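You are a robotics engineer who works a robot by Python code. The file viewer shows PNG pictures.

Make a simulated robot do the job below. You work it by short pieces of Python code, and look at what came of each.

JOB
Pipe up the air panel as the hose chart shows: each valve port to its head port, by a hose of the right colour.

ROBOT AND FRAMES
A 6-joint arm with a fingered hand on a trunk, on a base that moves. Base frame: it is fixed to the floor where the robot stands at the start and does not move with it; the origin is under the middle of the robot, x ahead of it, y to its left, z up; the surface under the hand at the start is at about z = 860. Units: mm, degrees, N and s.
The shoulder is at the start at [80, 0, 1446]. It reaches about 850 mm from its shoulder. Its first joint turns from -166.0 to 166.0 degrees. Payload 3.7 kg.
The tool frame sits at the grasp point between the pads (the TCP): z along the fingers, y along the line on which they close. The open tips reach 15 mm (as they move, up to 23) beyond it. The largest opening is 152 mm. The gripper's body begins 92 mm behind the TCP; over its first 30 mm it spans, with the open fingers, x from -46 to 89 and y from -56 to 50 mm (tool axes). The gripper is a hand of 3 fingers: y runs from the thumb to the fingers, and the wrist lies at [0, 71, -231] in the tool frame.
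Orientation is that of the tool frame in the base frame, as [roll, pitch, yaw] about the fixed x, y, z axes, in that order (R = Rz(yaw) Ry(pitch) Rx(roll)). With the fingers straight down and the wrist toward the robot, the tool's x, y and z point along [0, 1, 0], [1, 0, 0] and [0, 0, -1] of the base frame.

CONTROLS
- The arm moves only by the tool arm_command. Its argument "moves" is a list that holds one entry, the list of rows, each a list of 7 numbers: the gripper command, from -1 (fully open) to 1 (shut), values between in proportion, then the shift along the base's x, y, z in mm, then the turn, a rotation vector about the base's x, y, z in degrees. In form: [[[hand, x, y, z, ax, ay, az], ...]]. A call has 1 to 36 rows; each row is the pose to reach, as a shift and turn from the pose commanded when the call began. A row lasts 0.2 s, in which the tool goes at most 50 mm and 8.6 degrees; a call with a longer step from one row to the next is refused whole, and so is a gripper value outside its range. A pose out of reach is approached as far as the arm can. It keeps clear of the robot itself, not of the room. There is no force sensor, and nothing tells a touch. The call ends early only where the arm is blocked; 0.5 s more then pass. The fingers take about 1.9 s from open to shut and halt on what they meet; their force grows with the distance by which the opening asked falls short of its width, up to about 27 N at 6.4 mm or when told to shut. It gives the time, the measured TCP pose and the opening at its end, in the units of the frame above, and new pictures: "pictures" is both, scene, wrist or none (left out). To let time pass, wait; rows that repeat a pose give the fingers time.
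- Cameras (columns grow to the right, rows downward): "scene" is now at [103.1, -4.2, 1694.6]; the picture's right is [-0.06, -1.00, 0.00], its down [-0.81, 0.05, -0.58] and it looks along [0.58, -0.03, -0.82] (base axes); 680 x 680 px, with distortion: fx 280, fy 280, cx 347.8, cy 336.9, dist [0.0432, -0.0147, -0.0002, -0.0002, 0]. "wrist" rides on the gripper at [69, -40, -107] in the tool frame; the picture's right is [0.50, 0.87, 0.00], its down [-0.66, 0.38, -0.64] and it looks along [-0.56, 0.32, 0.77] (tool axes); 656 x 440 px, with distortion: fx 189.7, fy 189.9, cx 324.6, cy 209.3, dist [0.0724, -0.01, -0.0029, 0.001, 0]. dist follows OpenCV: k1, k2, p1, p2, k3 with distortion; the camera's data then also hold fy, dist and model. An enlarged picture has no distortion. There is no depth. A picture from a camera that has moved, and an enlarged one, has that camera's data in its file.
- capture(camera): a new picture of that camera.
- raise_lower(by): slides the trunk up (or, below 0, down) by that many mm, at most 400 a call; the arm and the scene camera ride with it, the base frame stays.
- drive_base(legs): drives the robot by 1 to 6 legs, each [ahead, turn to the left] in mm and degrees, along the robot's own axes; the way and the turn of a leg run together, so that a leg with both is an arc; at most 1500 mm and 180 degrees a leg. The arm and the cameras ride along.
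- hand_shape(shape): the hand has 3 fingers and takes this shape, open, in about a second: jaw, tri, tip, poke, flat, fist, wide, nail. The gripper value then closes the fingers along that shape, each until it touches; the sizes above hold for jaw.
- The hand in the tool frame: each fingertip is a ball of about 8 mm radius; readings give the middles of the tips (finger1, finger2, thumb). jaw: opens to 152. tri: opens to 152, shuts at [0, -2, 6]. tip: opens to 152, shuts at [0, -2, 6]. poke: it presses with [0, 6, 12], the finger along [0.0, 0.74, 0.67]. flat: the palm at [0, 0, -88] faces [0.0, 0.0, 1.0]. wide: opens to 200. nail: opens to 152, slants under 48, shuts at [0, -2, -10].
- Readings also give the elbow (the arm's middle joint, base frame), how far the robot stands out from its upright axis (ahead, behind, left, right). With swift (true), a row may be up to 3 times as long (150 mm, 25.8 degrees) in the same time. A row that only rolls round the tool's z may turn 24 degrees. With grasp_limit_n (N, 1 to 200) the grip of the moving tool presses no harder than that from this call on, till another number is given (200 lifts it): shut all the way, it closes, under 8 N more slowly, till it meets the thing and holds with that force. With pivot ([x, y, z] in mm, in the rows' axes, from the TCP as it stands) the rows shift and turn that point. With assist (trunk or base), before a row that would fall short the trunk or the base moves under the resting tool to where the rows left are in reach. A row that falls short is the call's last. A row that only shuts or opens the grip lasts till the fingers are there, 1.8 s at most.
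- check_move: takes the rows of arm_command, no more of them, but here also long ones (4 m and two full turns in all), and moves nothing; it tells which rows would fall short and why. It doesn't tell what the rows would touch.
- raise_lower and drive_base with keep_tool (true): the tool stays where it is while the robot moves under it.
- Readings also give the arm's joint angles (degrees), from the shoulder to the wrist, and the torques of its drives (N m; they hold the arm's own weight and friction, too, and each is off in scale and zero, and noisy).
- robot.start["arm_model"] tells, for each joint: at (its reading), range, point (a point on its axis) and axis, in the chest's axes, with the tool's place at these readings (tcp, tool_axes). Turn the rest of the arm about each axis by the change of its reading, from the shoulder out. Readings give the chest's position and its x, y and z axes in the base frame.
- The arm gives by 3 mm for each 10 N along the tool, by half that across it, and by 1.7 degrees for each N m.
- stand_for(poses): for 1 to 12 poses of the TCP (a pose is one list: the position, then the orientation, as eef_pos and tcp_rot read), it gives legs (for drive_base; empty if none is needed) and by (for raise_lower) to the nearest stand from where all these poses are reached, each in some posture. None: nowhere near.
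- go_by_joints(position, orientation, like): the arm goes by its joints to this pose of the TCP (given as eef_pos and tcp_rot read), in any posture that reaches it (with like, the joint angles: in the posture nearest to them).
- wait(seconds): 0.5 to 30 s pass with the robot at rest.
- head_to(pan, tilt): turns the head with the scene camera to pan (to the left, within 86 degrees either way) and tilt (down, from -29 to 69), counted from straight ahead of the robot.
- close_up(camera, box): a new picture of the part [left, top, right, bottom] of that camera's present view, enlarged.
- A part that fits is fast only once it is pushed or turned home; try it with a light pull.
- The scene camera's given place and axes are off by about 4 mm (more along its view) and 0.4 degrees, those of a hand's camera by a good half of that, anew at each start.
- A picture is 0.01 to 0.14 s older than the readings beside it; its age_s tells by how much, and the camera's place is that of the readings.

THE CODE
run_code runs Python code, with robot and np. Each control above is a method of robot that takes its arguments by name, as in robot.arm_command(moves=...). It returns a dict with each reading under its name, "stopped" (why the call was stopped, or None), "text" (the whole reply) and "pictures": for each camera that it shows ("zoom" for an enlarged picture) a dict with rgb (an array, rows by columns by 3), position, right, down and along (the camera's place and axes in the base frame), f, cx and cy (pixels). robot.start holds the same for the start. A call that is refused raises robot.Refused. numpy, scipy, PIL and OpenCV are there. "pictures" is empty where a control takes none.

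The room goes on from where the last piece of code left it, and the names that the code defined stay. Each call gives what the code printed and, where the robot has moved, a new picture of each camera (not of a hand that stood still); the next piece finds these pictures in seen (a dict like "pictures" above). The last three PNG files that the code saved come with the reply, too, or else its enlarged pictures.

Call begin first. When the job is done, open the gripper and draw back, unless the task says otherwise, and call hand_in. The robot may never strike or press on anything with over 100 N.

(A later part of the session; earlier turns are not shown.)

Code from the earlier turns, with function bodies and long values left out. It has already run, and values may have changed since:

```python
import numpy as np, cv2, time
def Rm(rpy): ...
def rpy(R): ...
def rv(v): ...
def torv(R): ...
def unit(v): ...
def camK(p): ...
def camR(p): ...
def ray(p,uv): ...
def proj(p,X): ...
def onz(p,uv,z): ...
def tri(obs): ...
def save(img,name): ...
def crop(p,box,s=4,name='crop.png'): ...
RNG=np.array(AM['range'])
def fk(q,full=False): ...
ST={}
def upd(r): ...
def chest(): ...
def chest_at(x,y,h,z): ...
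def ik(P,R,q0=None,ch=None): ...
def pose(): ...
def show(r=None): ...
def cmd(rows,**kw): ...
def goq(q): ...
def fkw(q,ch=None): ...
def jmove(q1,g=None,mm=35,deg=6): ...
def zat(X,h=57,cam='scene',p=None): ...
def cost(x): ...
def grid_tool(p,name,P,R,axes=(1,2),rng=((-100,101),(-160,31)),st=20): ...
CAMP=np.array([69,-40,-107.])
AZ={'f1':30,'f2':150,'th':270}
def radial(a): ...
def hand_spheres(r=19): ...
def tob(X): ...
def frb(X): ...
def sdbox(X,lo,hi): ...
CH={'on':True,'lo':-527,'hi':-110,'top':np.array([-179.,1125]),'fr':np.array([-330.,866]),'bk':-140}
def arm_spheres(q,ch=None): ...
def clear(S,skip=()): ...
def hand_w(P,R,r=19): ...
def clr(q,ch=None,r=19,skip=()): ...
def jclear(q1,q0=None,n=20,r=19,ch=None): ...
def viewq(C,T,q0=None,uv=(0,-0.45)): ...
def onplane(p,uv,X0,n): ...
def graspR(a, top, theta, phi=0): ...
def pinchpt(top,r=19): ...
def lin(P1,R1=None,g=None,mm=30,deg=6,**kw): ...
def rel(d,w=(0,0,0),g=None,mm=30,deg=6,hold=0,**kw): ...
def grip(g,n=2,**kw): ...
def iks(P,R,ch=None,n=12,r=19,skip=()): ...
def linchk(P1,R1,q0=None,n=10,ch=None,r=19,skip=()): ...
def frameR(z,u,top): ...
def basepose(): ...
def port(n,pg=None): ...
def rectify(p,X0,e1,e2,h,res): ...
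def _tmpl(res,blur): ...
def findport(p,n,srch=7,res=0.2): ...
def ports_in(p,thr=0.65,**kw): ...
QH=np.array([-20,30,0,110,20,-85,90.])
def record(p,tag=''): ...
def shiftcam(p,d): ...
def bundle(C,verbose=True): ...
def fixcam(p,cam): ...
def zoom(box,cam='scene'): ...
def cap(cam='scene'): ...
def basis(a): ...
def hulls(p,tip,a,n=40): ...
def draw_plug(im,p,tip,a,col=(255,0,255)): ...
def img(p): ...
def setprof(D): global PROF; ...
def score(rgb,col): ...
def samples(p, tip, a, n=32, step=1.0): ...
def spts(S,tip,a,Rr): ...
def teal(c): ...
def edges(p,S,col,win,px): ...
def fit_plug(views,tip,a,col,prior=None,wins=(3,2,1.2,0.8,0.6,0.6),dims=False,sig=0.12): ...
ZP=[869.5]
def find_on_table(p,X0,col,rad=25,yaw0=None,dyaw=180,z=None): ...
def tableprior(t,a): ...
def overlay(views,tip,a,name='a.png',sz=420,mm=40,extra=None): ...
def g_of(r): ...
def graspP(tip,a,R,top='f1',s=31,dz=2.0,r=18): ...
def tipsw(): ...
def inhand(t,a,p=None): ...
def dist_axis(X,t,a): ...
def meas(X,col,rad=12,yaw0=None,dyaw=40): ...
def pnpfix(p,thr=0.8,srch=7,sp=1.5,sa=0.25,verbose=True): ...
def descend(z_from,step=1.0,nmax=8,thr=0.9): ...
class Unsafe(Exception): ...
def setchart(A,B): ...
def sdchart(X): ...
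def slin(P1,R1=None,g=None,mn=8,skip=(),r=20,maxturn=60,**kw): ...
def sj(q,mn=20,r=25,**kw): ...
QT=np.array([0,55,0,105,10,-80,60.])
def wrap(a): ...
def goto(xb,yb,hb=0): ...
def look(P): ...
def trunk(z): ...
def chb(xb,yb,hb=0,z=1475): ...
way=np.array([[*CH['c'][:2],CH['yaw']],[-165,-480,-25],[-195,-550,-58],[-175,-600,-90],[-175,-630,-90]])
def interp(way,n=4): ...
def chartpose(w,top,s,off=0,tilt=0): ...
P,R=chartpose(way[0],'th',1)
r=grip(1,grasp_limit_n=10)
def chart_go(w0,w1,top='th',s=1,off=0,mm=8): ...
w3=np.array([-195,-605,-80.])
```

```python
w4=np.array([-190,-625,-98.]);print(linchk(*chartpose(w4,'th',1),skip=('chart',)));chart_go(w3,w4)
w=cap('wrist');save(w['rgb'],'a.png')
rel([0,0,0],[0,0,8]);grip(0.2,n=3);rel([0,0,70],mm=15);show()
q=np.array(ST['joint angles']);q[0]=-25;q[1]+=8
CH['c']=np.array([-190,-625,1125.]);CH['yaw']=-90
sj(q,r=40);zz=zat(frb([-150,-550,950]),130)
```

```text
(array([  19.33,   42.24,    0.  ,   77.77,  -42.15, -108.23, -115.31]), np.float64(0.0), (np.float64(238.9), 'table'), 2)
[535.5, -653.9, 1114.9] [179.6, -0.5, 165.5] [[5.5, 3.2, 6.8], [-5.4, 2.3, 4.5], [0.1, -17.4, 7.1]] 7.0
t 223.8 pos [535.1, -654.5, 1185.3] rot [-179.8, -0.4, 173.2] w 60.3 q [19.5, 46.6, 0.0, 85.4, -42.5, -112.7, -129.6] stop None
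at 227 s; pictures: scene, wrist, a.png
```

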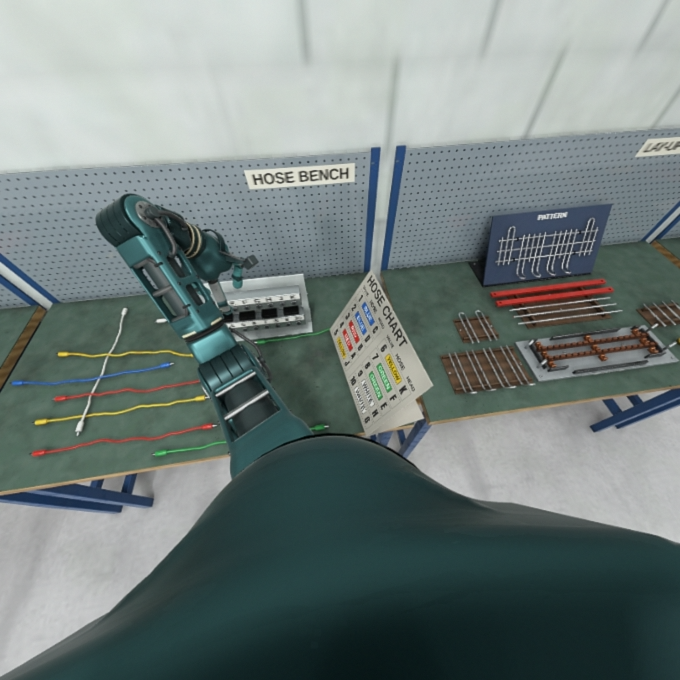

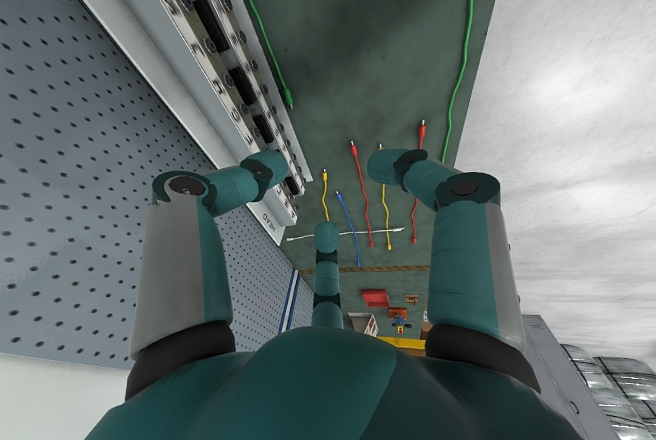

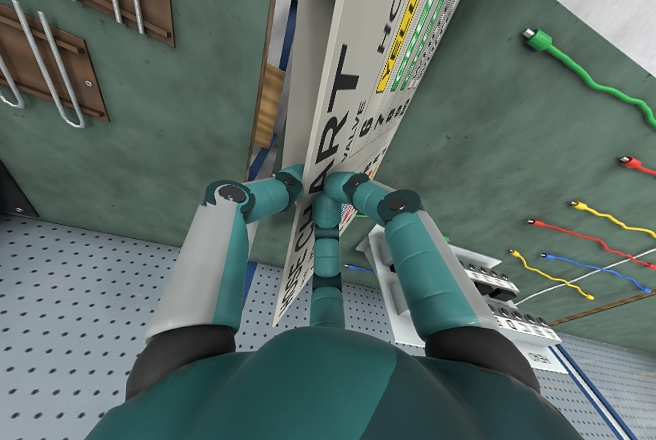

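```python
p=cap();A=onz(p,(372,271),1125);B=onz(p,(433,386),1125);print(tob([A,B]),np.linalg.norm(A-B));setchart(A,B);print(CH['c'],CH['yaw'])
print(tob(onz(p,(331,327),867)),tob(onz(p,(365,437),867)))
sj(QT,r=40,g=g_of(20));goto(-670,-20,0)
sj(QH)
p=look(frb([-150,0,870]));zz=zat(frb([-100,-150,900]),120,p=p)
print(find_on_table(zz,np.array([650,-85,868]),'red',yaw0=-95,dyaw=40))
```

```text
[[  14.74 -602.89 1125.  ]
 [-393.75 -664.86 1125.  ]] 413.17019086040614
[-189.51 -633.88 1125.  ] -81.37274018791783
[[   9.93 -459.18  867.  ]] [[-416.48 -511.4   867.  ]]
base [-669.78  -27.8     0.86]
(array([ 650.58, -110.  ,  868.5 ]), array([-0.02, -1.  , -0.  ]), 0.78)
at 250 s; pictures: scene, wrist, 250_zoom.png
```

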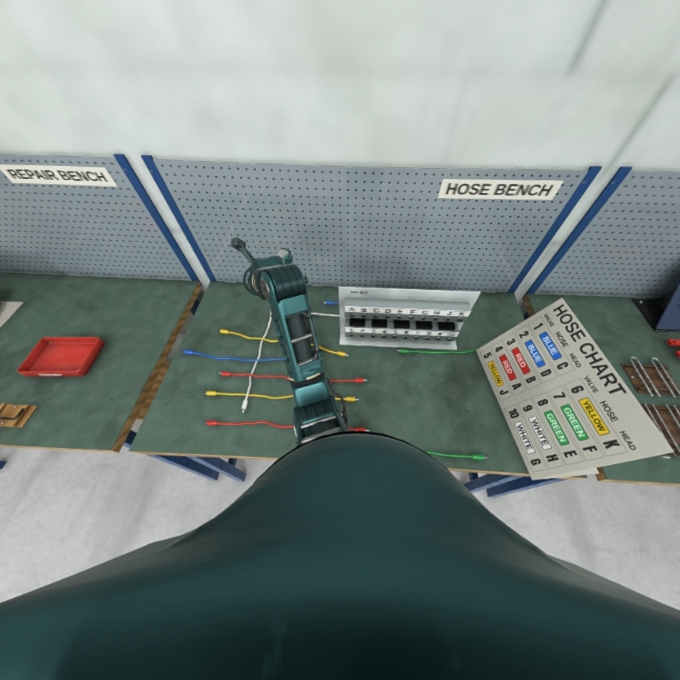

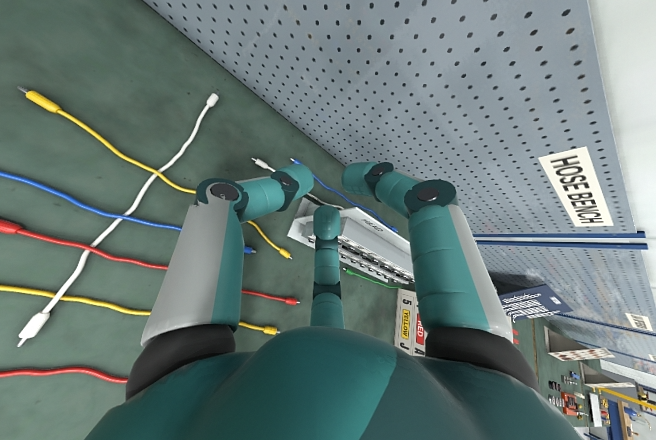

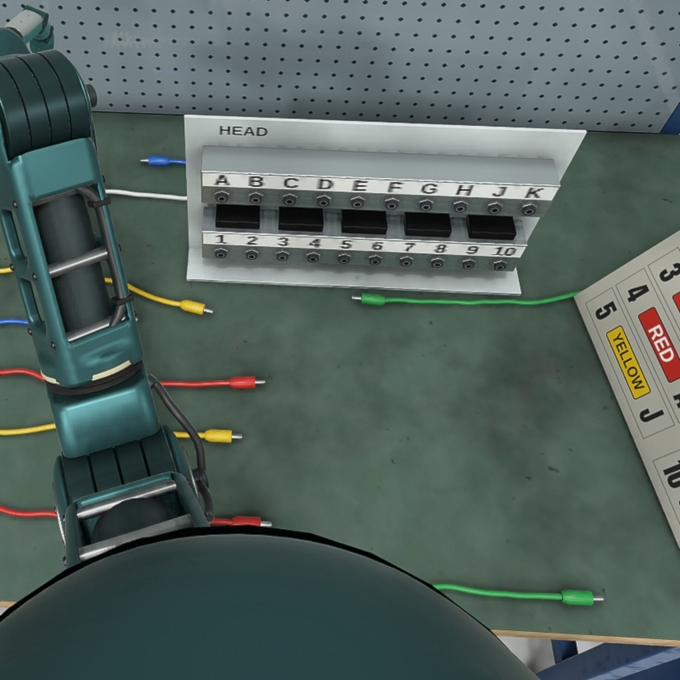

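```python
src13=r'''
def yawof(a): return np.degrees(np.arctan2(a[1],a[0]))
def meas(X,col,yaw0,rad=12,dyaw=30,v=None):
    v=v or zat(X,55,'wrist');t0,a0,sc=find_on_table(v,X,col,rad=rad,yaw0=yaw0,dyaw=dyaw);t,a,info=fit_plug([v],t0,a0,col,prior=tableprior)
    print('plug',t,'b',tob(t)[0],'yaw',round(yawof(a),1),info,sc)
    if sc<0.5 or info[0][1]<35: overlay([v],t,a,'b.png');raise Unsafe('poor plug fit')
    return t,a,v
def occl(P,R,X,r=20):
    S=hand_spheres(r)[:27];Xt=(np.atleast_2d(X)-P)@R;m=1e9
    for x in Xt:
        d=unit(x-CAMP);v=S[:,:3]-CAMP;m=min(m,(np.linalg.norm(v-np.outer(v@d,d),axis=1)-S[:,3]).min())
    return m
def hover(tip,a,Pg,Rg,up=45,r=20):
    n=np.cross([0,0,1],a);X=np.array([tip-s*a for s in (0,15,30,45)])
    c=sorted([(b*b+l*l,b,l) for b in range(0,81,10) for l in range(-40,41,10)])
    for _,b,l in c:
        P=Pg+[0,0,up]-b*a+l*n
        if occl(P,Rg,X,r)>7: return P
def bestq(P,R,**kw):
    s=iks(P,R,**kw)
    if not s: raise Unsafe('no ik')
    return min(s,key=lambda o:np.abs(o[0]-np.array(ST['joint angles'])).sum())[0]
def tipsw():
    P,R=pose();return np.array(ST['fingertips'])@R.T+P
def descend(step=1.0,nmax=8,thr=0.9,verbose=True):
    t0=None
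    for i in range(nmax):
        r=rel([0,0,-step],hold=1);T=np.array(r['joint torques']);t0=T if t0 is None else t0
        if verbose: print(r['eef_pos'],tipsw()[:,2],T)
        if T[3]-t0[3]<-thr: break
'''
open('lib13.py','w').write(src13); exec(src13)
tip,a,_=find_on_table(zz,np.array([650,-85,868]),'red',yaw0=-95,dyaw=40)
Rg=graspR(a,'f1',60);Pg=graspP(tip,a,Rg,r=19,dz=3);Ph=hover(tip,a,Pg,Rg);print(Ph-Pg)
q=bestq(Ph+[0,0,60],Rg);print(q,jclear(q));sj(q);slin(Ph,Rg)
tip,a,v=meas(tip-24*a,'red',yawof(a));overlay([v],tip,a,'b.png')
Rg=graspR(a,'f1',60);Pg=graspP(tip,a,Rg,r=19,dz=3)
slin(Pg+[0,0,18],Rg,g=g_of(19),mm=15,mn=0);slin(Pg+[0,0,4],Rg,mm=4,hold=1,skip=('table',));print(tipsw())
descend()
v=zat(tip-24*a,55,'wrist');overlay([v],tip,a,sz=600)
```

```text
[-39.82  10.7   45.  ]
[-27.88  11.59   0.    82.85 -44.75 -74.46 158.56] (np.float64(80.1), 'hblock')
plug [ 650.57 -108.69  866.38] b [-142.15  -58.99  866.38] yaw -92.1 [(26, 76, 106)] 0.89
Traceback (most recent call last):
  File "code49", line 39, in <module>
    slin(Pg+[0,0,18],Rg,g=g_of(19),mm=15,mn=0);slin(Pg+[0,0,4],Rg,mm=4,hold=1,skip=('table',));print(tipsw())
    ~~~~^^^^^^^^^^^^^^^^^^^^^^^^^^^^^^^^^^^^^^
Unsafe: lin [-22.92  21.86   0.    50.71 -47.52 -55.04 172.  ] err 6.6 clear (np.float64(20.4), 'table') dj 4
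at 255 s; pictures: scene, wrist, b.png
```

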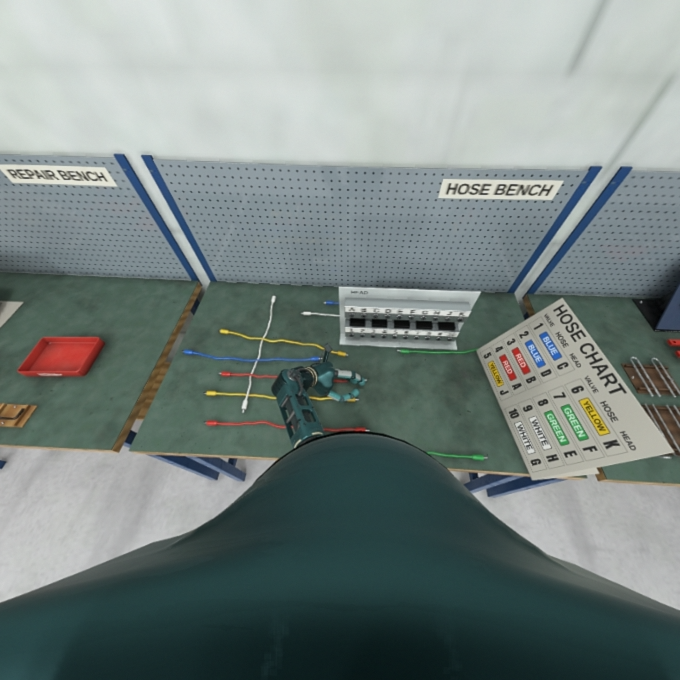

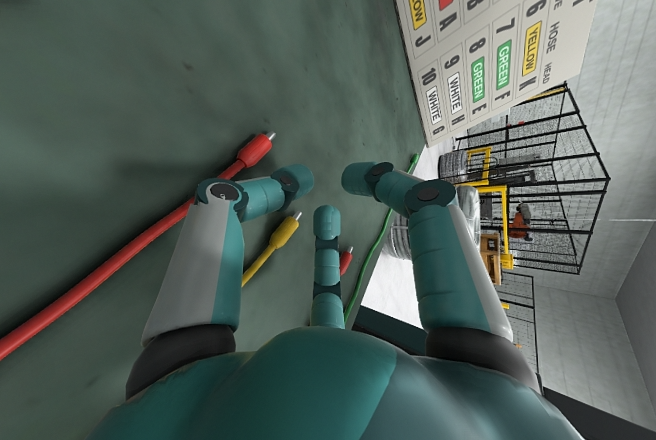

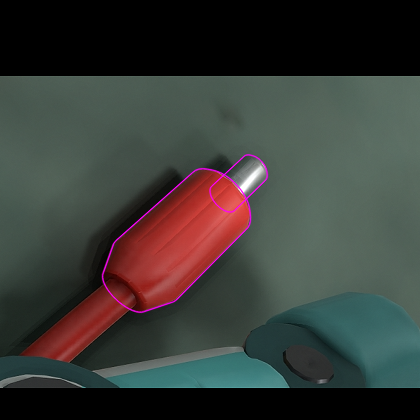

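```python
x,y,h=basepose()
for dx,z in ((0,1475),(0,1400),(0,1330),(60,1475),(60,1400),(60,1330)):
    print(dx,z,*ik(Pg,Rg,None,chb(x+dx,y,h,z)))
upd(robot.raise_lower(by=-110,keep_tool=True));show()
slin(Pg+[0,0,18],Rg,g=g_of(19),mm=15,mn=0);slin(Pg+[0,0,6],Rg,mm=4,hold=1,skip=('table',));print(tipsw())
descend()
v=zat(tip-24*a,55,'wrist');overlay([v],tip,a,sz=600)
```

```text
0 1475 [-22.04  22.56   0.    47.31 -46.58 -51.67 172.  ] 14.093992630499175
0 1400 [-23.57  19.63   0.    65.88 -44.33 -65.42 163.6 ] 1.3584079388797213e-13
0 1330 [-23.57  18.65   0.    82.68 -40.68 -77.11 152.33] 2.989256702484972e-13
60 1475 [-26.37  11.99   0.    62.65 -45.91 -58.99 172.  ] 9.851767413277441
60 1400 [-27.63   9.39   0.    80.8  -44.04 -71.6  163.21] 2.198030296919588e-13
60 1330 [-27.63   9.43   0.    95.98 -41.67 -82.79 152.61] 5.752565780922765e-13
t 257.0 pos [611.2, -66.0, 926.6] rot [139.4, -48.7, -42.2] w 25.1 q [-28.1, 11.9, 0.0, 93.2, -43.3, -82.2, 151.4] stop None
[[652.37 -92.99 898.98]
 [636.07 -78.56 875.08]
 [668.68 -79.48 875.52]]
[652.9, -78.2, 885.0] [897.36 873.46 873.95] [-0.49 10.54 -0.83  4.57 -0.66  0.26  0.  ]
[651.9, -79.1, 884.7] [897.1  873.16 873.64] [-0.59 10.36 -0.8   4.97 -0.65  0.3  -0.02]
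[652.8, -79.5, 881.9] [894.3  870.36 870.84] [-0.71 10.5  -0.92  5.   -0.68  0.36  0.01]
[653.3, -78.5, 882.3] [894.7  870.76 871.24] [-0.89 10.55 -0.8   4.74 -0.69  0.33 -0.02]
[652.4, -79.0, 880.6] [893.   869.06 869.54] [-0.78 10.24 -0.67  4.77 -0.57  0.28  0.08]
[652.5, -78.9, 880.4] [892.78 868.85 869.36] [-0.81  9.24 -1.06  4.3  -0.24  0.23  0.2 ]
[654.2, -78.1, 880.4] [892.81 869.23 869.36] [-0.68  9.49 -0.63  3.71  0.13  0.41  0.27]
[654.3, -78.1, 880.3] [892.71 869.16 869.23] [-0.99  8.89 -0.79  4.03  0.2   0.4   0.27]
at 264 s; pictures: scene, wrist, a.png
```

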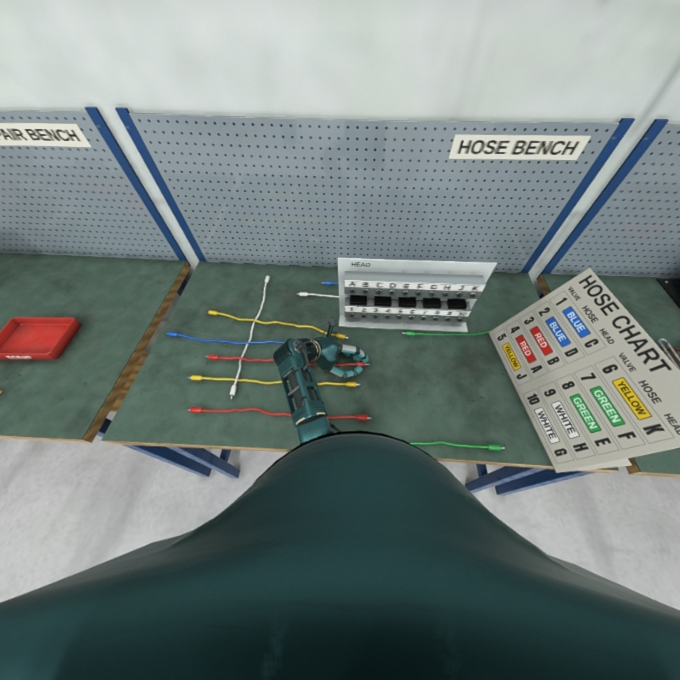

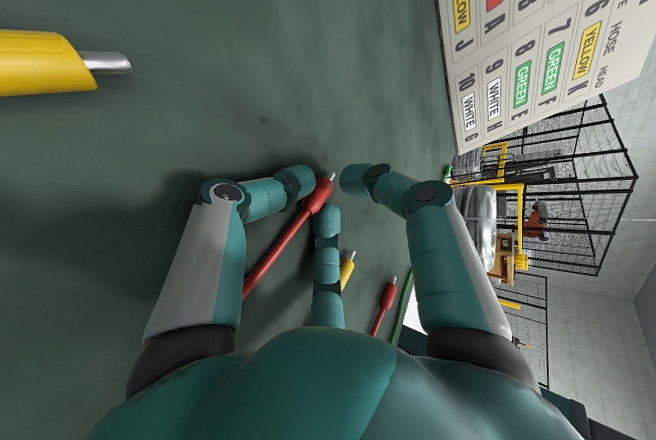

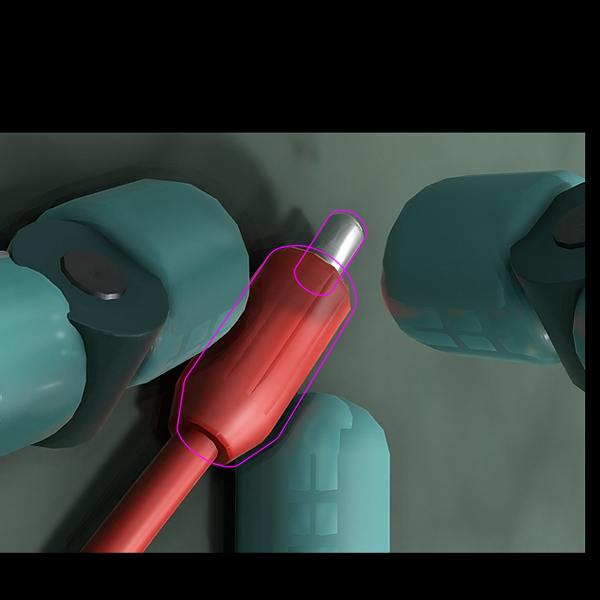

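```python
r=grip(1,n=2,grasp_limit_n=5);print(r['fingertips'],r['grip_width'],tipsw()[:,2],r['joint torques']);v0=zat(tip-24*a,55,'wrist')
r=rel([0,0,12],mm=3,hold=1);print(r['fingertips'],r['grip_width'],tipsw()[:,2]);v1=zat(tip-24*a+[0,0,9],55,'wrist')
save(np.hstack([v0['rgb'],v1['rgb']]),'a.png')
```

```text
[[8.0, 4.7, 5.8], [-14.6, 8.5, 5.8], [-0.2, -16.7, 6.2]] 12.2 [882.65 867.6  867.49] [-0.51, 8.91, -1.0, 4.15, -0.12, 0.19, 0.16]
[[4.3, 2.2, 3.7], [-12.5, 5.9, 4.9], [0.1, -14.5, 5.0]] 12.5 [892.3  880.88 881.52]
at 266 s; pictures: scene, wrist, a.png
```

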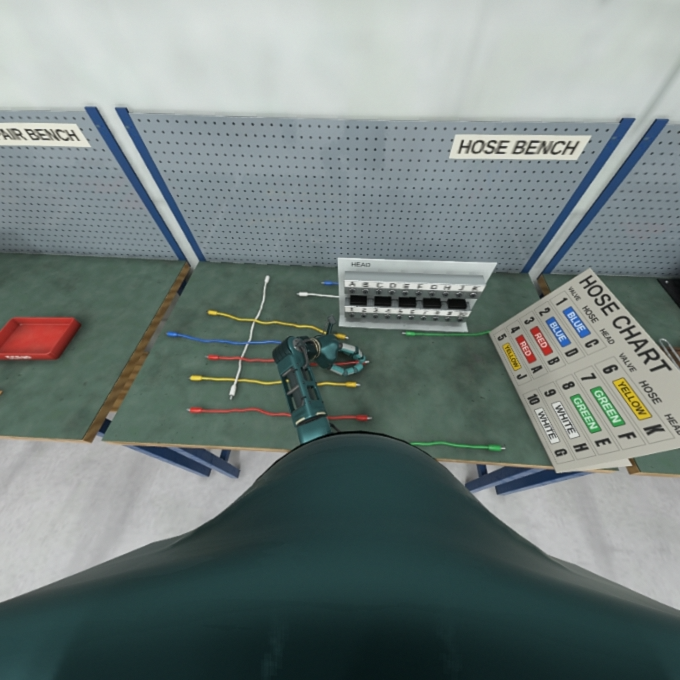

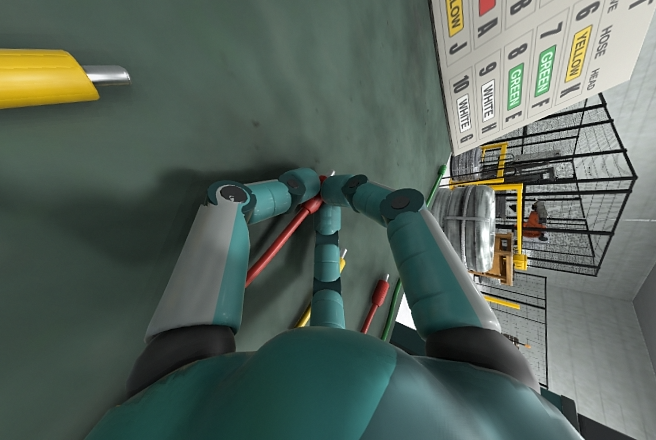

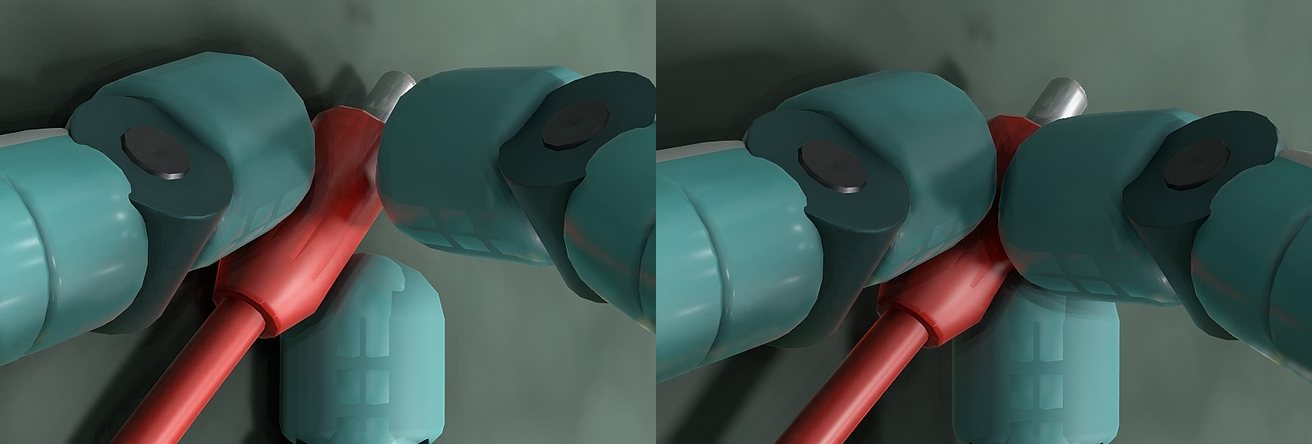

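```python
rel([0,0,-8],mm=4);grip(g_of(24),n=3,grasp_limit_n=200);rel([0,0,60],mm=15)
src14=r'''
def gR(a,az,theta,phi=0):
    a=unit(a);up=unit(np.array([0,0,1.])-a*a[2]);up=rv(a*phi)@up
    t=np.radians(theta);z=a*np.sin(t)-up*np.cos(t);u=a*np.cos(t)+up*np.sin(t)
    ut=radial(az);zt=np.array([0,0,1.])
    return np.array([u,np.cross(z,u),z]).T@np.array([ut,np.cross(zt,ut),zt])
def single(az): return [v for v in AZ.values() if abs(radial(v)@radial(az))<.01][0]
def gP(tip,a,R,az,s=27,off=5,h=870.0,r=20,zt=6):
    P=tip-s*a-R@(radial(single(az))*off+[0,0,zt])
    low=min((P+R@(radial(v)*r+[0,0,zt]))[2] for v in AZ.values())
    return P+[0,0,h-low]
'''
open('lib14.py','w').write(src14); exec(src14)
Rg=gR(a,0,15);Pg=gP(tip,a,Rg,0);Ph=hover(tip,a,Pg,Rg,r=25);print(Ph-Pg)
for z in (1365,1420,1475): print(z,[(q.round(),c) for q,c in iks(Pg,Rg,chb(*basepose(),z),skip=('table',))])
```

```text
[10.35  9.62 45.4 ]
1365 []
1420 []
1475 []
at 270 s; pictures: scene, wrist
```

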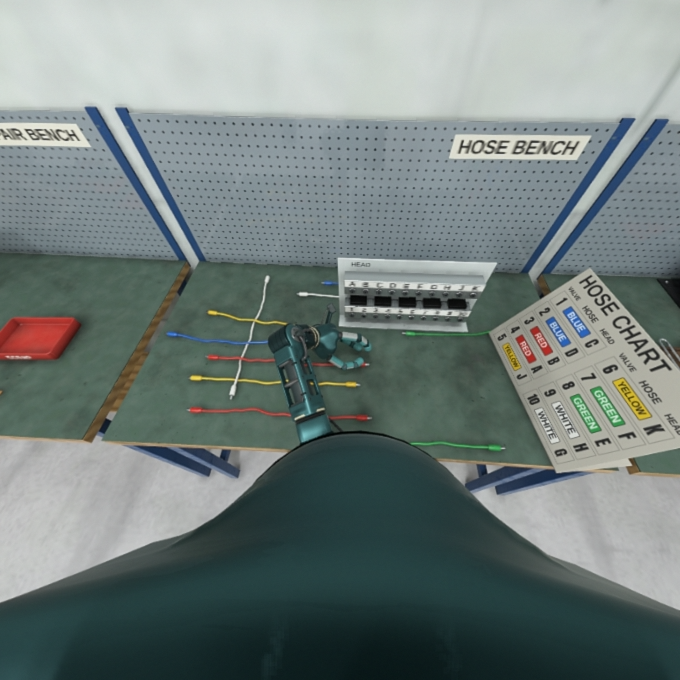

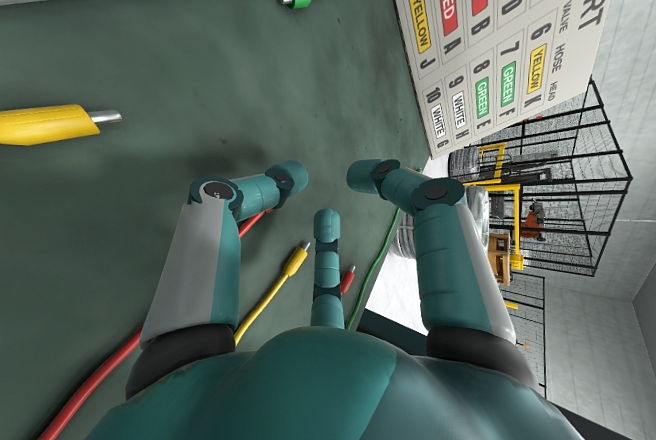

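```python
src15=r'''
def _r(ax,a):
    c,s=np.cos(a),np.sin(a)
    return np.array([[1,0,0],[0,c,-s],[0,s,c]]) if ax==0 else np.array([[c,0,s],[0,1,0],[-s,0,c]]) if ax==1 else np.array([[c,-s,0],[s,c,0],[0,0,1]])
_q0=np.array([0,50,0,25,0,0,0.]);_P0,_R0,_p0=fk(_q0,True)
WT=_R0.T@(_p0[4]-_P0);_sh=_p0[1];_u=_p0[2]-_sh;_f=_p0[4]-_p0[2];L1=np.hypot(_u[0],_u[2]);L2=np.hypot(_f[0],_f[2])
_eu=np.degrees(np.arctan2(_u[2],_u[0]));_ef=np.degrees(np.arctan2(_f[2],_f[0]))
_M=_r(1,-np.radians(_ef)).T@_R0
def aik(P,R,ch=None):
    c,Rc=ch if ch is not None else chest();Rt=Rc.T@R;W=Rc.T@(P-c)+Rt@WT-_sh
    az=np.arctan2(W[1],W[0]);h=np.hypot(W[0],W[1]);D=np.hypot(h,W[2])
    cb=(D*D-L1*L1-L2*L2)/(2*L1*L2)
    if abs(cb)>=1: return []
    b=np.arccos(cb);eu=np.arctan2(W[2],h)-np.arctan2(L2*np.sin(b),L1+L2*np.cos(b));ef=eu+b
    N=(_r(2,az)@_r(1,-ef)).T@Rt@_M.T
    out=[]
    for s in (1,-1):
        p=s*np.arccos(np.clip(N[0,0],-1,1));sp=np.sin(p) or 1e-9
        a=np.arctan2(N[1,0]/sp,-N[2,0]/sp);g=np.arctan2(N[0,1]/sp,N[0,2]/sp)
        out.append(np.array([-np.degrees(az),50+np.degrees(eu)-_eu,0,25+np.degrees(b)-(_ef-_eu),np.degrees(a),-np.degrees(p),np.degrees(g)]))
    return out
def margin(q): return min(np.minimum(q-RNG[:,0],RNG[:,1]-q)[[0,1,4,5,6]].min(),(q[3]-12)*0.7,147-q[3],abs(q[5])-8)
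def sols(P,R,ch=None,m=0): return [q for q in aik(P,R,ch) if margin(q)>m]
'''
open('lib15.py','w').write(src15); exec(src15)
for q in ([10,30,0,70,40,-60,100],[-30,10,0,90,-70,-100,-30]):
    P,R,_=fkw(np.array(q,float));print(q,aik(P,R))
for az in (0,60,120,180,240,300):
    Rg=gR(a,az,15);Pg=gP(tip,a,Rg,az)
    print(az,[(z,aik(Pg,Rg,chb(*basepose(),z))[:1]) for z in (1365,1475)])
```

```text
[10, 30, 0, 70, 40, -60, 100] [array([ 10.01,  30.  ,   0.  ,  69.98,  52.69, -54.12,  88.45]), array([  10.01,   30.  ,    0.  ,   69.98, -127.31,   54.12,  -91.55])]
[-30, 10, 0, 90, -70, -100, -30] [array([ -30.01,   10.  ,    0.  ,   89.99,  -71.95, -104.34,  -23.35]), array([-30.01,  10.  ,   0.  ,  89.99, 108.05, 104.34, 156.65])]
0 [(1365, [array([ -5.25,  13.1 ,   0.  ,  98.54, -11.47, -56.36, 177.87])]), (1475, [array([  -5.25,   12.39,    0.  ,   75.5 ,  -17.55,  -33.32, -173.75])])]
60 [(1365, [array([  3.15,  21.62,   0.  ,  88.54,  31.46, -82.67, 111.74])]), (1475, [array([  3.15,  21.41,   0.  ,  64.84,  35.65, -62.64,  97.96])])]
120 [(1365, [array([   2.25,   32.57,    0.  ,   69.77,   29.68, -118.85,   65.49])]), (1475, [array([  2.25,  37.38,   0.  ,  36.32,  25.75, -93.37,  51.74])])]
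180 [(1365, [array([  -4.86,   42.69,    0.  ,   47.67,  -10.32, -130.7 ,    3.32])]), (1475, [])]
240 [(1365, [array([ -12.12,   32.86,    0.  ,   63.4 ,  -53.43, -117.62,  -62.31])]), (1475, [])]
300 [(1365, [array([ -13.31,   21.26,    0.  ,   83.19,  -56.64,  -79.92, -111.77])]), (1475, [array([-13.31,  23.58,   0.  ,  55.23, -63.37, -66.92, -88.63])])]
at 270 s; pictures: none, as the robot has not moved
```

```python
src15=src15.replace("_M=_r(1,-np.radians(_ef)).T@_R0","_e5=np.degrees(np.arcsin(unit(_ax[4])[2]))-(_at[1]-50)-(_at[3]-25);_M=_r(1,-np.radians(_e5)).T@_R0").replace("_r(1,-ef)).T@Rt","_r(1,-ef-np.radians(_e5-_ef))).T@Rt")
open('lib15.py','w').write(src15); exec(src15)
for q in ([10,30,0,70,40,-60,100],[-30,10,0,90,-70,-100,-30]):
    P,R,_=fkw(np.array(q,float));print(q,aik(P,R))
for az in (0,60,120,180,240,300):
    Rg=gR(a,az,15);Pg=gP(tip,a,Rg,az)
    print(az,[(z,aik(Pg,Rg,chb(*basepose(),z))[:1]) for z in (1365,1475)])
```

```text
[10, 30, 0, 70, 40, -60, 100] [array([ 10.01,  30.  ,   0.  ,  69.98,  40.02, -59.98,  99.98]), array([  10.01,   30.  ,    0.  ,   69.98, -139.98,   59.98,  -80.02])]
[-30, 10, 0, 90, -70, -100, -30] [array([ -30.01,   10.  ,    0.  ,   89.99,  -70.  , -100.  ,  -30.  ]), array([-30.01,  10.  ,   0.  ,  89.99, 110.  , 100.  , 150.  ])]
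0 [(1365, [array([ -5.25,  13.1 ,   0.  ,  98.54, -11.17, -71.45, 176.39])]), (1475, [array([  -5.25,   12.39,    0.  ,   75.5 ,  -14.24,  -48.25, -177.61])])]
60 [(1365, [array([  3.15,  21.62,   0.  ,  88.54,  24.31, -92.49, 115.61])]), (1475, [array([  3.15,  21.41,   0.  ,  64.84,  25.83, -70.77, 105.43])])]
120 [(1365, [array([   2.25,   32.57,    0.  ,   69.77,   23.63, -122.5 ,   65.35])]), (1475, [array([  2.25,  37.38,   0.  ,  36.32,  19.87, -95.81,  54.22])])]
180 [(1365, [array([  -4.86,   42.69,    0.  ,   47.67,  -11.98, -130.56,    1.12])]), (1475, [])]
240 [(1365, [array([ -12.12,   32.86,    0.  ,   63.4 ,  -48.85, -119.05,  -65.37])]), (1475, [])]
300 [(1365, [array([ -13.31,   21.26,    0.  ,   83.19,  -49.03,  -87.79, -118.63])]), (1475, [array([-13.31,  23.58,   0.  ,  55.23, -52.74, -71.44, -98.47])])]
at 270 s; pictures: none, as the robot has not moved
```

```python
def bestq(P,R,m=2):
    s=sols(P,R,m=m)
    if not s: raise Unsafe(f'no ik {aik(P,R)}')
    return min(s,key=lambda q:np.abs(q-np.array(ST['joint angles'])).sum())
def table_meas(tip,a,col,az,th,r0=23):
    Rg=gR(a,az,th);Pg=gP(tip,a,Rg,az);Ph=hover(tip,a,Pg,Rg,r=r0)
    if np.linalg.norm(pose()[0]-Ph)>90 or np.linalg.norm(torv(pose()[1]@Rg.T))>20:
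        sj(bestq(Ph+[0,0,50],Rg),g=g_of(r0))
    slin(Ph,Rg,g=g_of(r0))
    return meas(tip-24*a,col,yawof(a))
rel([0,0,40])
ZP[0]=867.5
tip,a,v=table_meas(tip,a,'red',60,15)
Rg=gR(a,60,15);Pg=gP(tip,a,Rg,60,s=28,r=23,h=870)
slin(Pg+[0,0,20],Rg,mm=15,mn=0);slin(Pg+[0,0,3],Rg,mm=4,hold=1,skip=('table',));print(tipsw())
descend(nmax=6,thr=0.6)
v0=zat(tip-24*a,55,'wrist')
r=grip(1,n=2,grasp_limit_n=5);print(r['fingertips'],r['grip_width'],tipsw()[:,2],r['joint torques']);v1=zat(tip-24*a,55,'wrist')
save(np.hstack([v0['rgb'],v1['rgb']]),'a.png')
```

```text
plug [ 649.16 -109.43  866.54] b [-143.46  -59.89  866.54] yaw -93.3 [(27, 76, 112)] 0.9
[[ 664.33 -101.91  881.64]
 [ 631.67  -80.26  877.43]
 [ 666.95  -63.02  871.51]]
[654.1, -81.1, 881.0] [879.74 875.53 869.61] [-0.54 10.45 -0.93  4.69  0.35  0.38  0.05]
[654.7, -79.0, 882.1] [880.84 876.63 871.27] [-0.78  9.57 -1.03  4.48  0.43  0.21  0.09]
[654.6, -79.2, 879.9] [878.67 874.4  869.08] [-0.19  9.6  -0.82  4.2   0.28  0.29  0.05]
[654.5, -79.5, 880.0] [878.77 874.5  869.18] [-0.87  8.76 -0.96  4.48  0.36  0.14  0.13]
[654.6, -79.2, 880.3] [879.12 874.71 869.36] [-0.31  8.66 -0.78  3.38  0.24 -0.01  0.12]
[[10.0, 6.6, 5.6], [-14.1, 8.0, 6.8], [0.2, -12.5, 6.9]] 10.9 [876.03 872.15 869.48] [-0.32, 9.65, -0.75, 4.15, 0.14, 0.11, 0.09]
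at 282 s; pictures: scene, wrist, a.png
```

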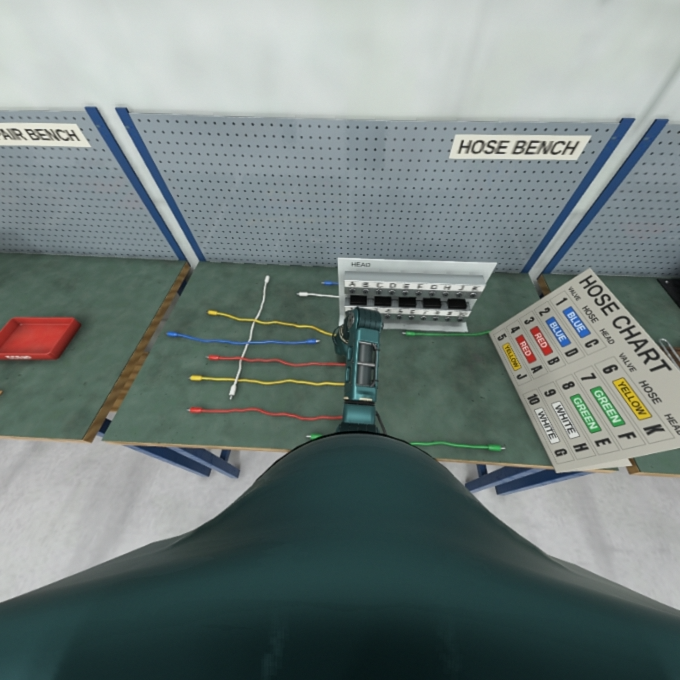

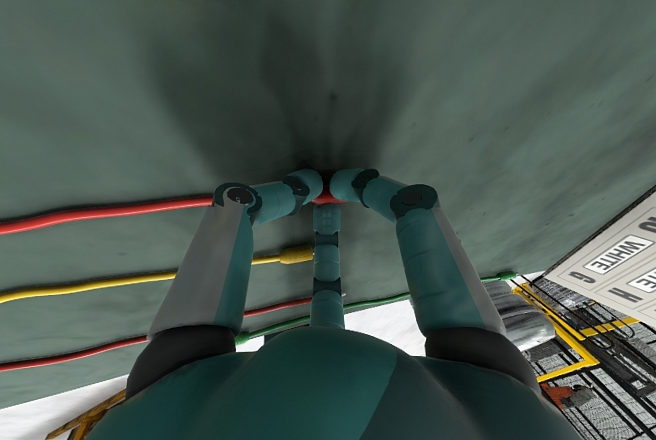

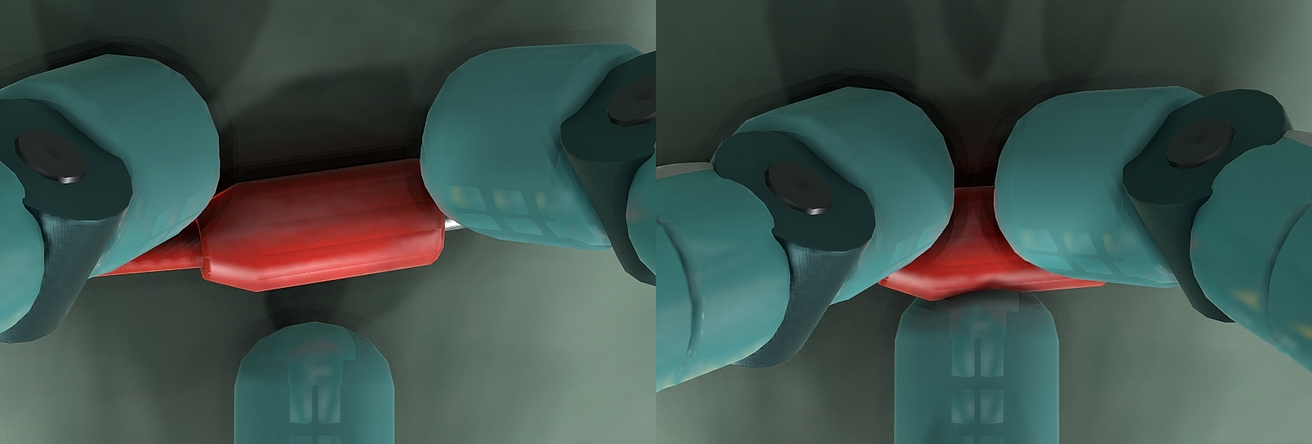

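```python
r=rel([0,0,12],mm=3,hold=1);print(r['fingertips'],r['grip_width'],tipsw()[:,2]);v1=zat(tip-24*a+[0,0,9],55,'wrist')
r=rel([0,0,40],mm=10,hold=2);print(r['fingertips'],r['grip_width'],tipsw()[:,2]);v2=zat(tip-24*a+[0,0,49],55,'wrist')
save(np.hstack([v1['rgb'],v2['rgb']]),'a.png')
```

```text
[[9.1, 5.4, 5.0], [-14.1, 8.0, 6.8], [-0.4, -11.1, 5.5]] 10.3 [886.65 882.55 881.46]
[[5.9, 4.2, 6.4], [-7.0, 3.7, 6.2], [-0.7, -7.6, 5.5]] 0.0 [924.13 922.6  921.66]
at 285 s; pictures: scene, wrist, a.png
```

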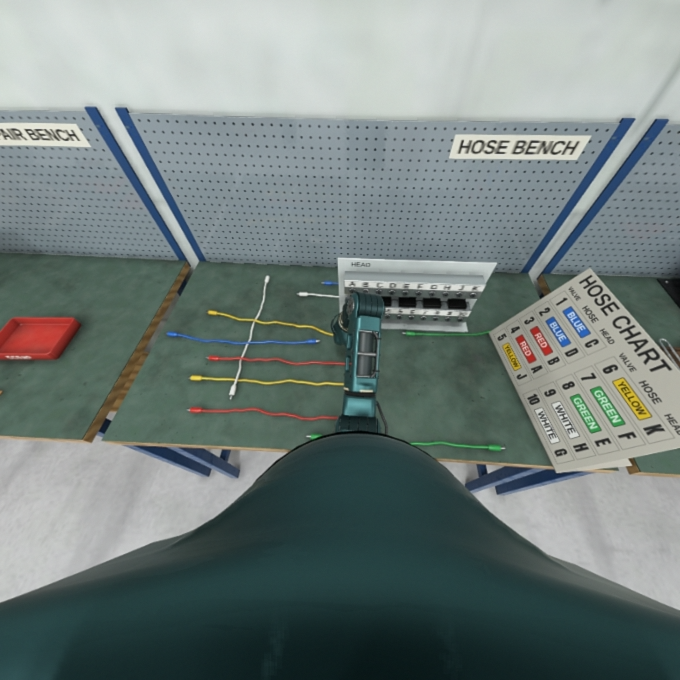

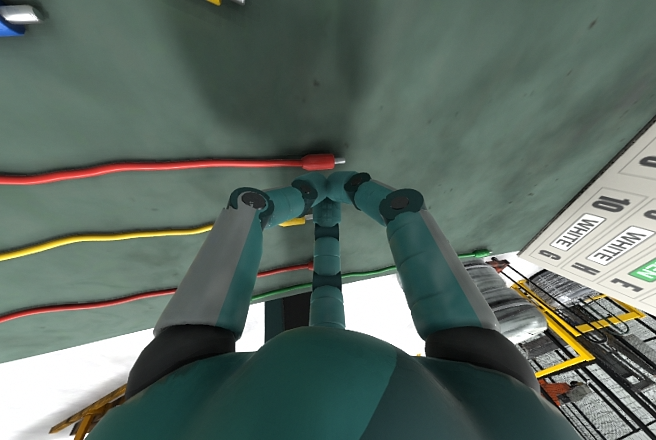

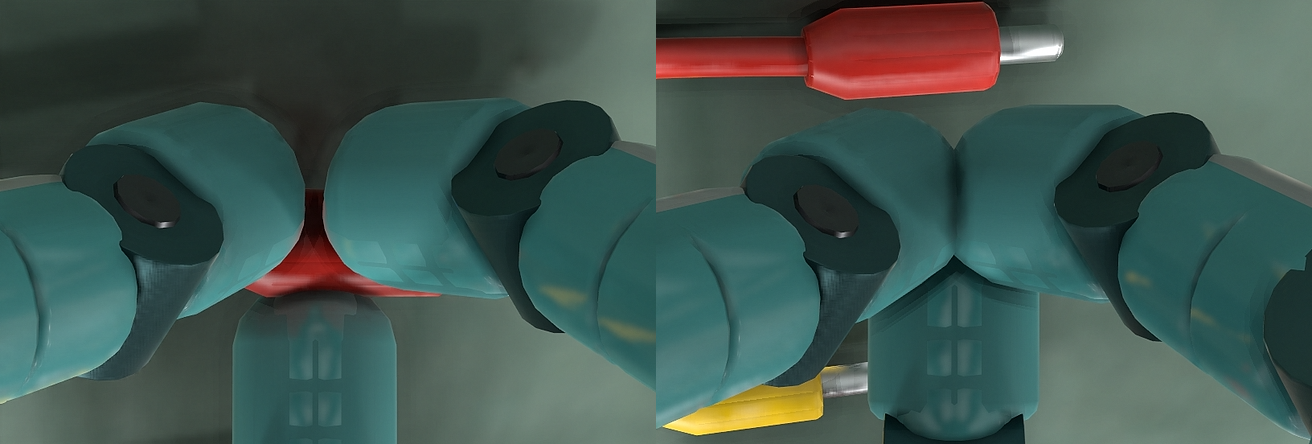

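```python
upd(robot.hand_shape(shape='nail'));r=grip(g_of(23),grasp_limit_n=200);print(r['fingertips'])
tip,a,v=meas(tip-24*a,'red',yawof(a))
Rg=gR(a,60,0);Pg=gP(tip,a,Rg,60,s=26,r=23,h=870,zt=-10,off=4)
slin(Pg+[0,0,30],Rg,mm=15,skip=('table',));slin(Pg+[0,0,5],Rg,mm=4,hold=1,skip=('table',));print(tipsw())
descend(nmax=9,thr=1.0)
v0=zat(tip-24*a,55,'wrist')
r=grip(1,n=2,grasp_limit_n=5);print(r['fingertips'],r['grip_width'],tipsw()[:,2],r['joint torques']);v1=zat(tip-24*a,55,'wrist')
save(np.hstack([v0['rgb'],v1['rgb']]),'a.png')
```

```text
[[20.3, 10.8, -8.7], [-20.8, 11.4, -9.4], [0.0, -24.1, -10.3]]
plug [ 647.32 -111.66  866.37] b [-145.02  -62.34  866.37] yaw -97.0 [(20, 75, 111)] 0.86
[[ 661.65 -108.27  875.27]
 [ 630.31  -83.39  875.39]
 [ 668.28  -67.57  876.55]]
[653.9, -87.0, 864.6] [873.85 873.97 875.19] [-0.54 10.54 -0.95  5.07  0.62  0.3   0.07]
[653.1, -86.1, 862.9] [872.17 872.29 873.45] [-0.34 10.8  -0.68  4.92  0.63  0.27  0.1 ]
[654.1, -86.0, 861.5] [870.77 870.89 872.05] [-0.9  10.64 -0.76  5.1   0.65  0.32  0.1 ]
[653.3, -86.2, 862.3] [871.55 871.67 872.89] [-0.81 10.82 -0.72  4.78  0.64  0.19  0.17]
[653.7, -86.9, 861.6] [870.87 870.99 872.15] [-0.64 10.52 -0.89  4.8   0.64  0.33  0.09]
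[652.1, -86.1, 859.4] [868.67 868.79 869.95] [-0.76 10.36 -0.86  4.78  0.66  0.36  0.05]
[652.0, -85.9, 857.6] [866.87 866.99 868.15] [-0.64 10.32 -0.72  4.91  0.62  0.25  0.1 ]
[652.0, -86.0, 857.3] [866.57 866.69 867.54] [-0.92  9.69 -0.84  4.2   0.51  0.06  0.19]
[653.1, -86.5, 859.2] [868.47 868.59 869.44] [-1.    9.69 -1.11  4.02  0.54  0.19  0.12]
[[14.6, 8.8, -9.8], [-15.8, 9.1, -10.6], [-0.3, -16.3, -10.9]] 17.7 [868.92 869.87 870.4 ] [-0.93, 9.96, -0.88, 4.14, 0.46, 0.15, 0.11]
at 297 s; pictures: scene, wrist, a.png
```

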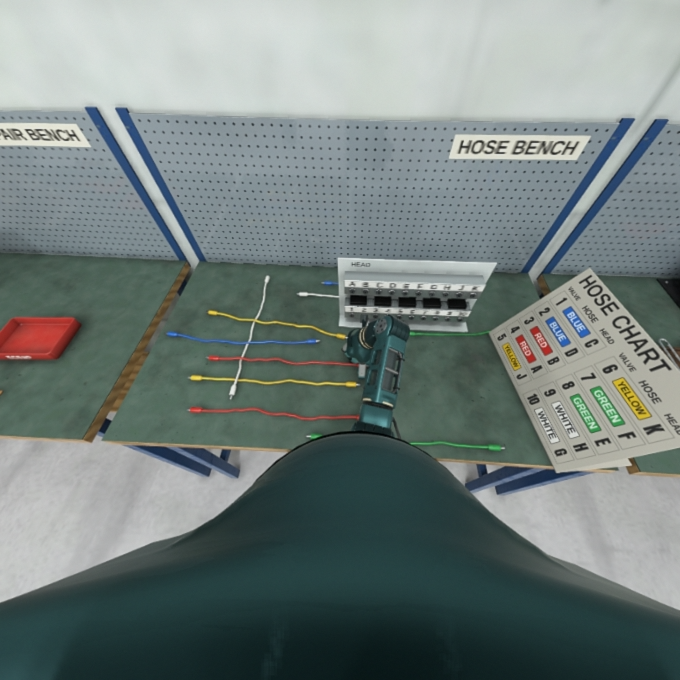

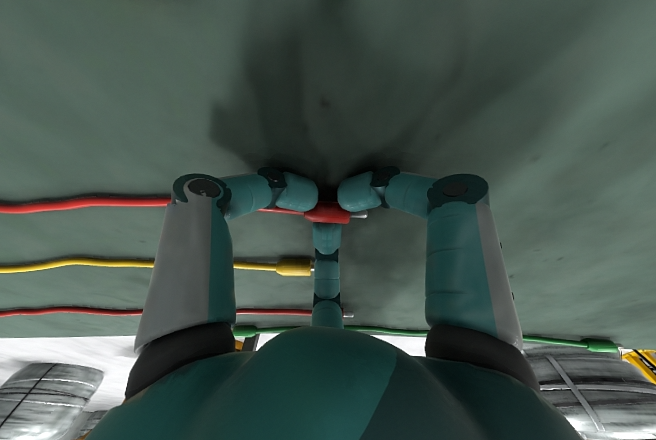

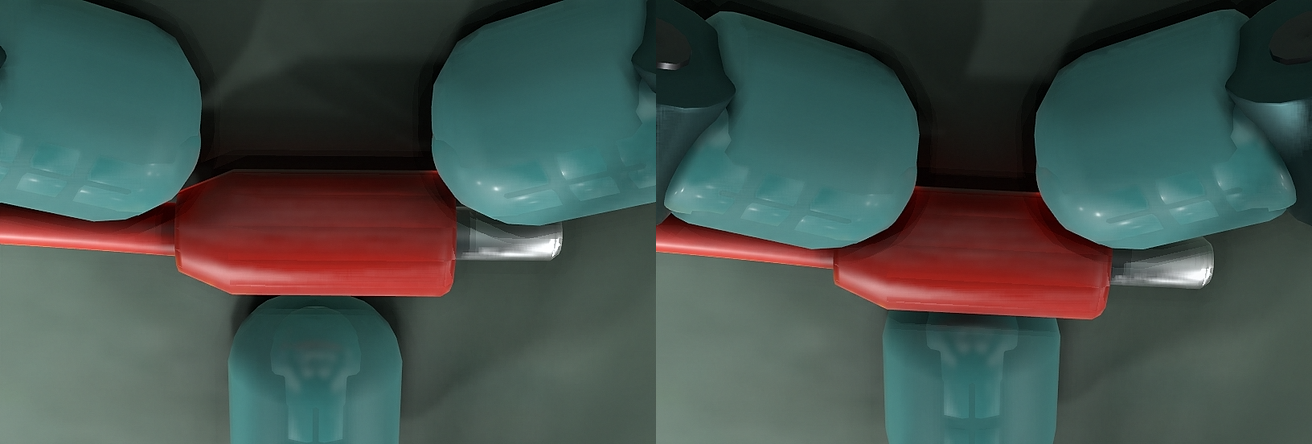

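```python
r=rel([0,0,12],mm=3,hold=1);print(r['fingertips'],r['grip_width'],tipsw()[:,2]);v1=zat(tip-24*a+[0,0,9],55,'wrist')
r=rel([0,0,16],mm=8,hold=2);print(r['fingertips'],r['grip_width'],tipsw()[:,2]);v2=zat(tip-24*a+[0,0,25],55,'wrist')
save(np.hstack([v1['rgb'],v2['rgb']]),'a.png')
t1,a1_,info=fit_plug([v2],tip+[0,0,27],a,'red');print(t1,a1_,info);print(dist_axis(tipsw(),t1,a1_));overlay([v2],t1,a1_,'b.png')
```

```text
[[12.9, 6.4, -11.1], [-13.9, 9.6, -10.2], [0.2, -16.8, -10.9]] 17.2 [879.26 878.47 879.37]
[[12.9, 6.4, -11.1], [-14.7, 9.2, -10.8], [0.2, -16.8, -10.9]] 17.3 [896.26 896.08 896.37]
[ 649.01 -110.96  900.45] [ 0.07 -0.97  0.23] [(18, 47, 116)]
(array([-12.53, -28.18, -37.67]), array([12.77, 10.16, 18.91]), array([[12.68,  0.59, -1.36],
       [-9.96, -0.25,  1.99],
       [18.24,  2.32,  4.42]]))
at 300 s; pictures: scene, wrist, a.png, b.png
```

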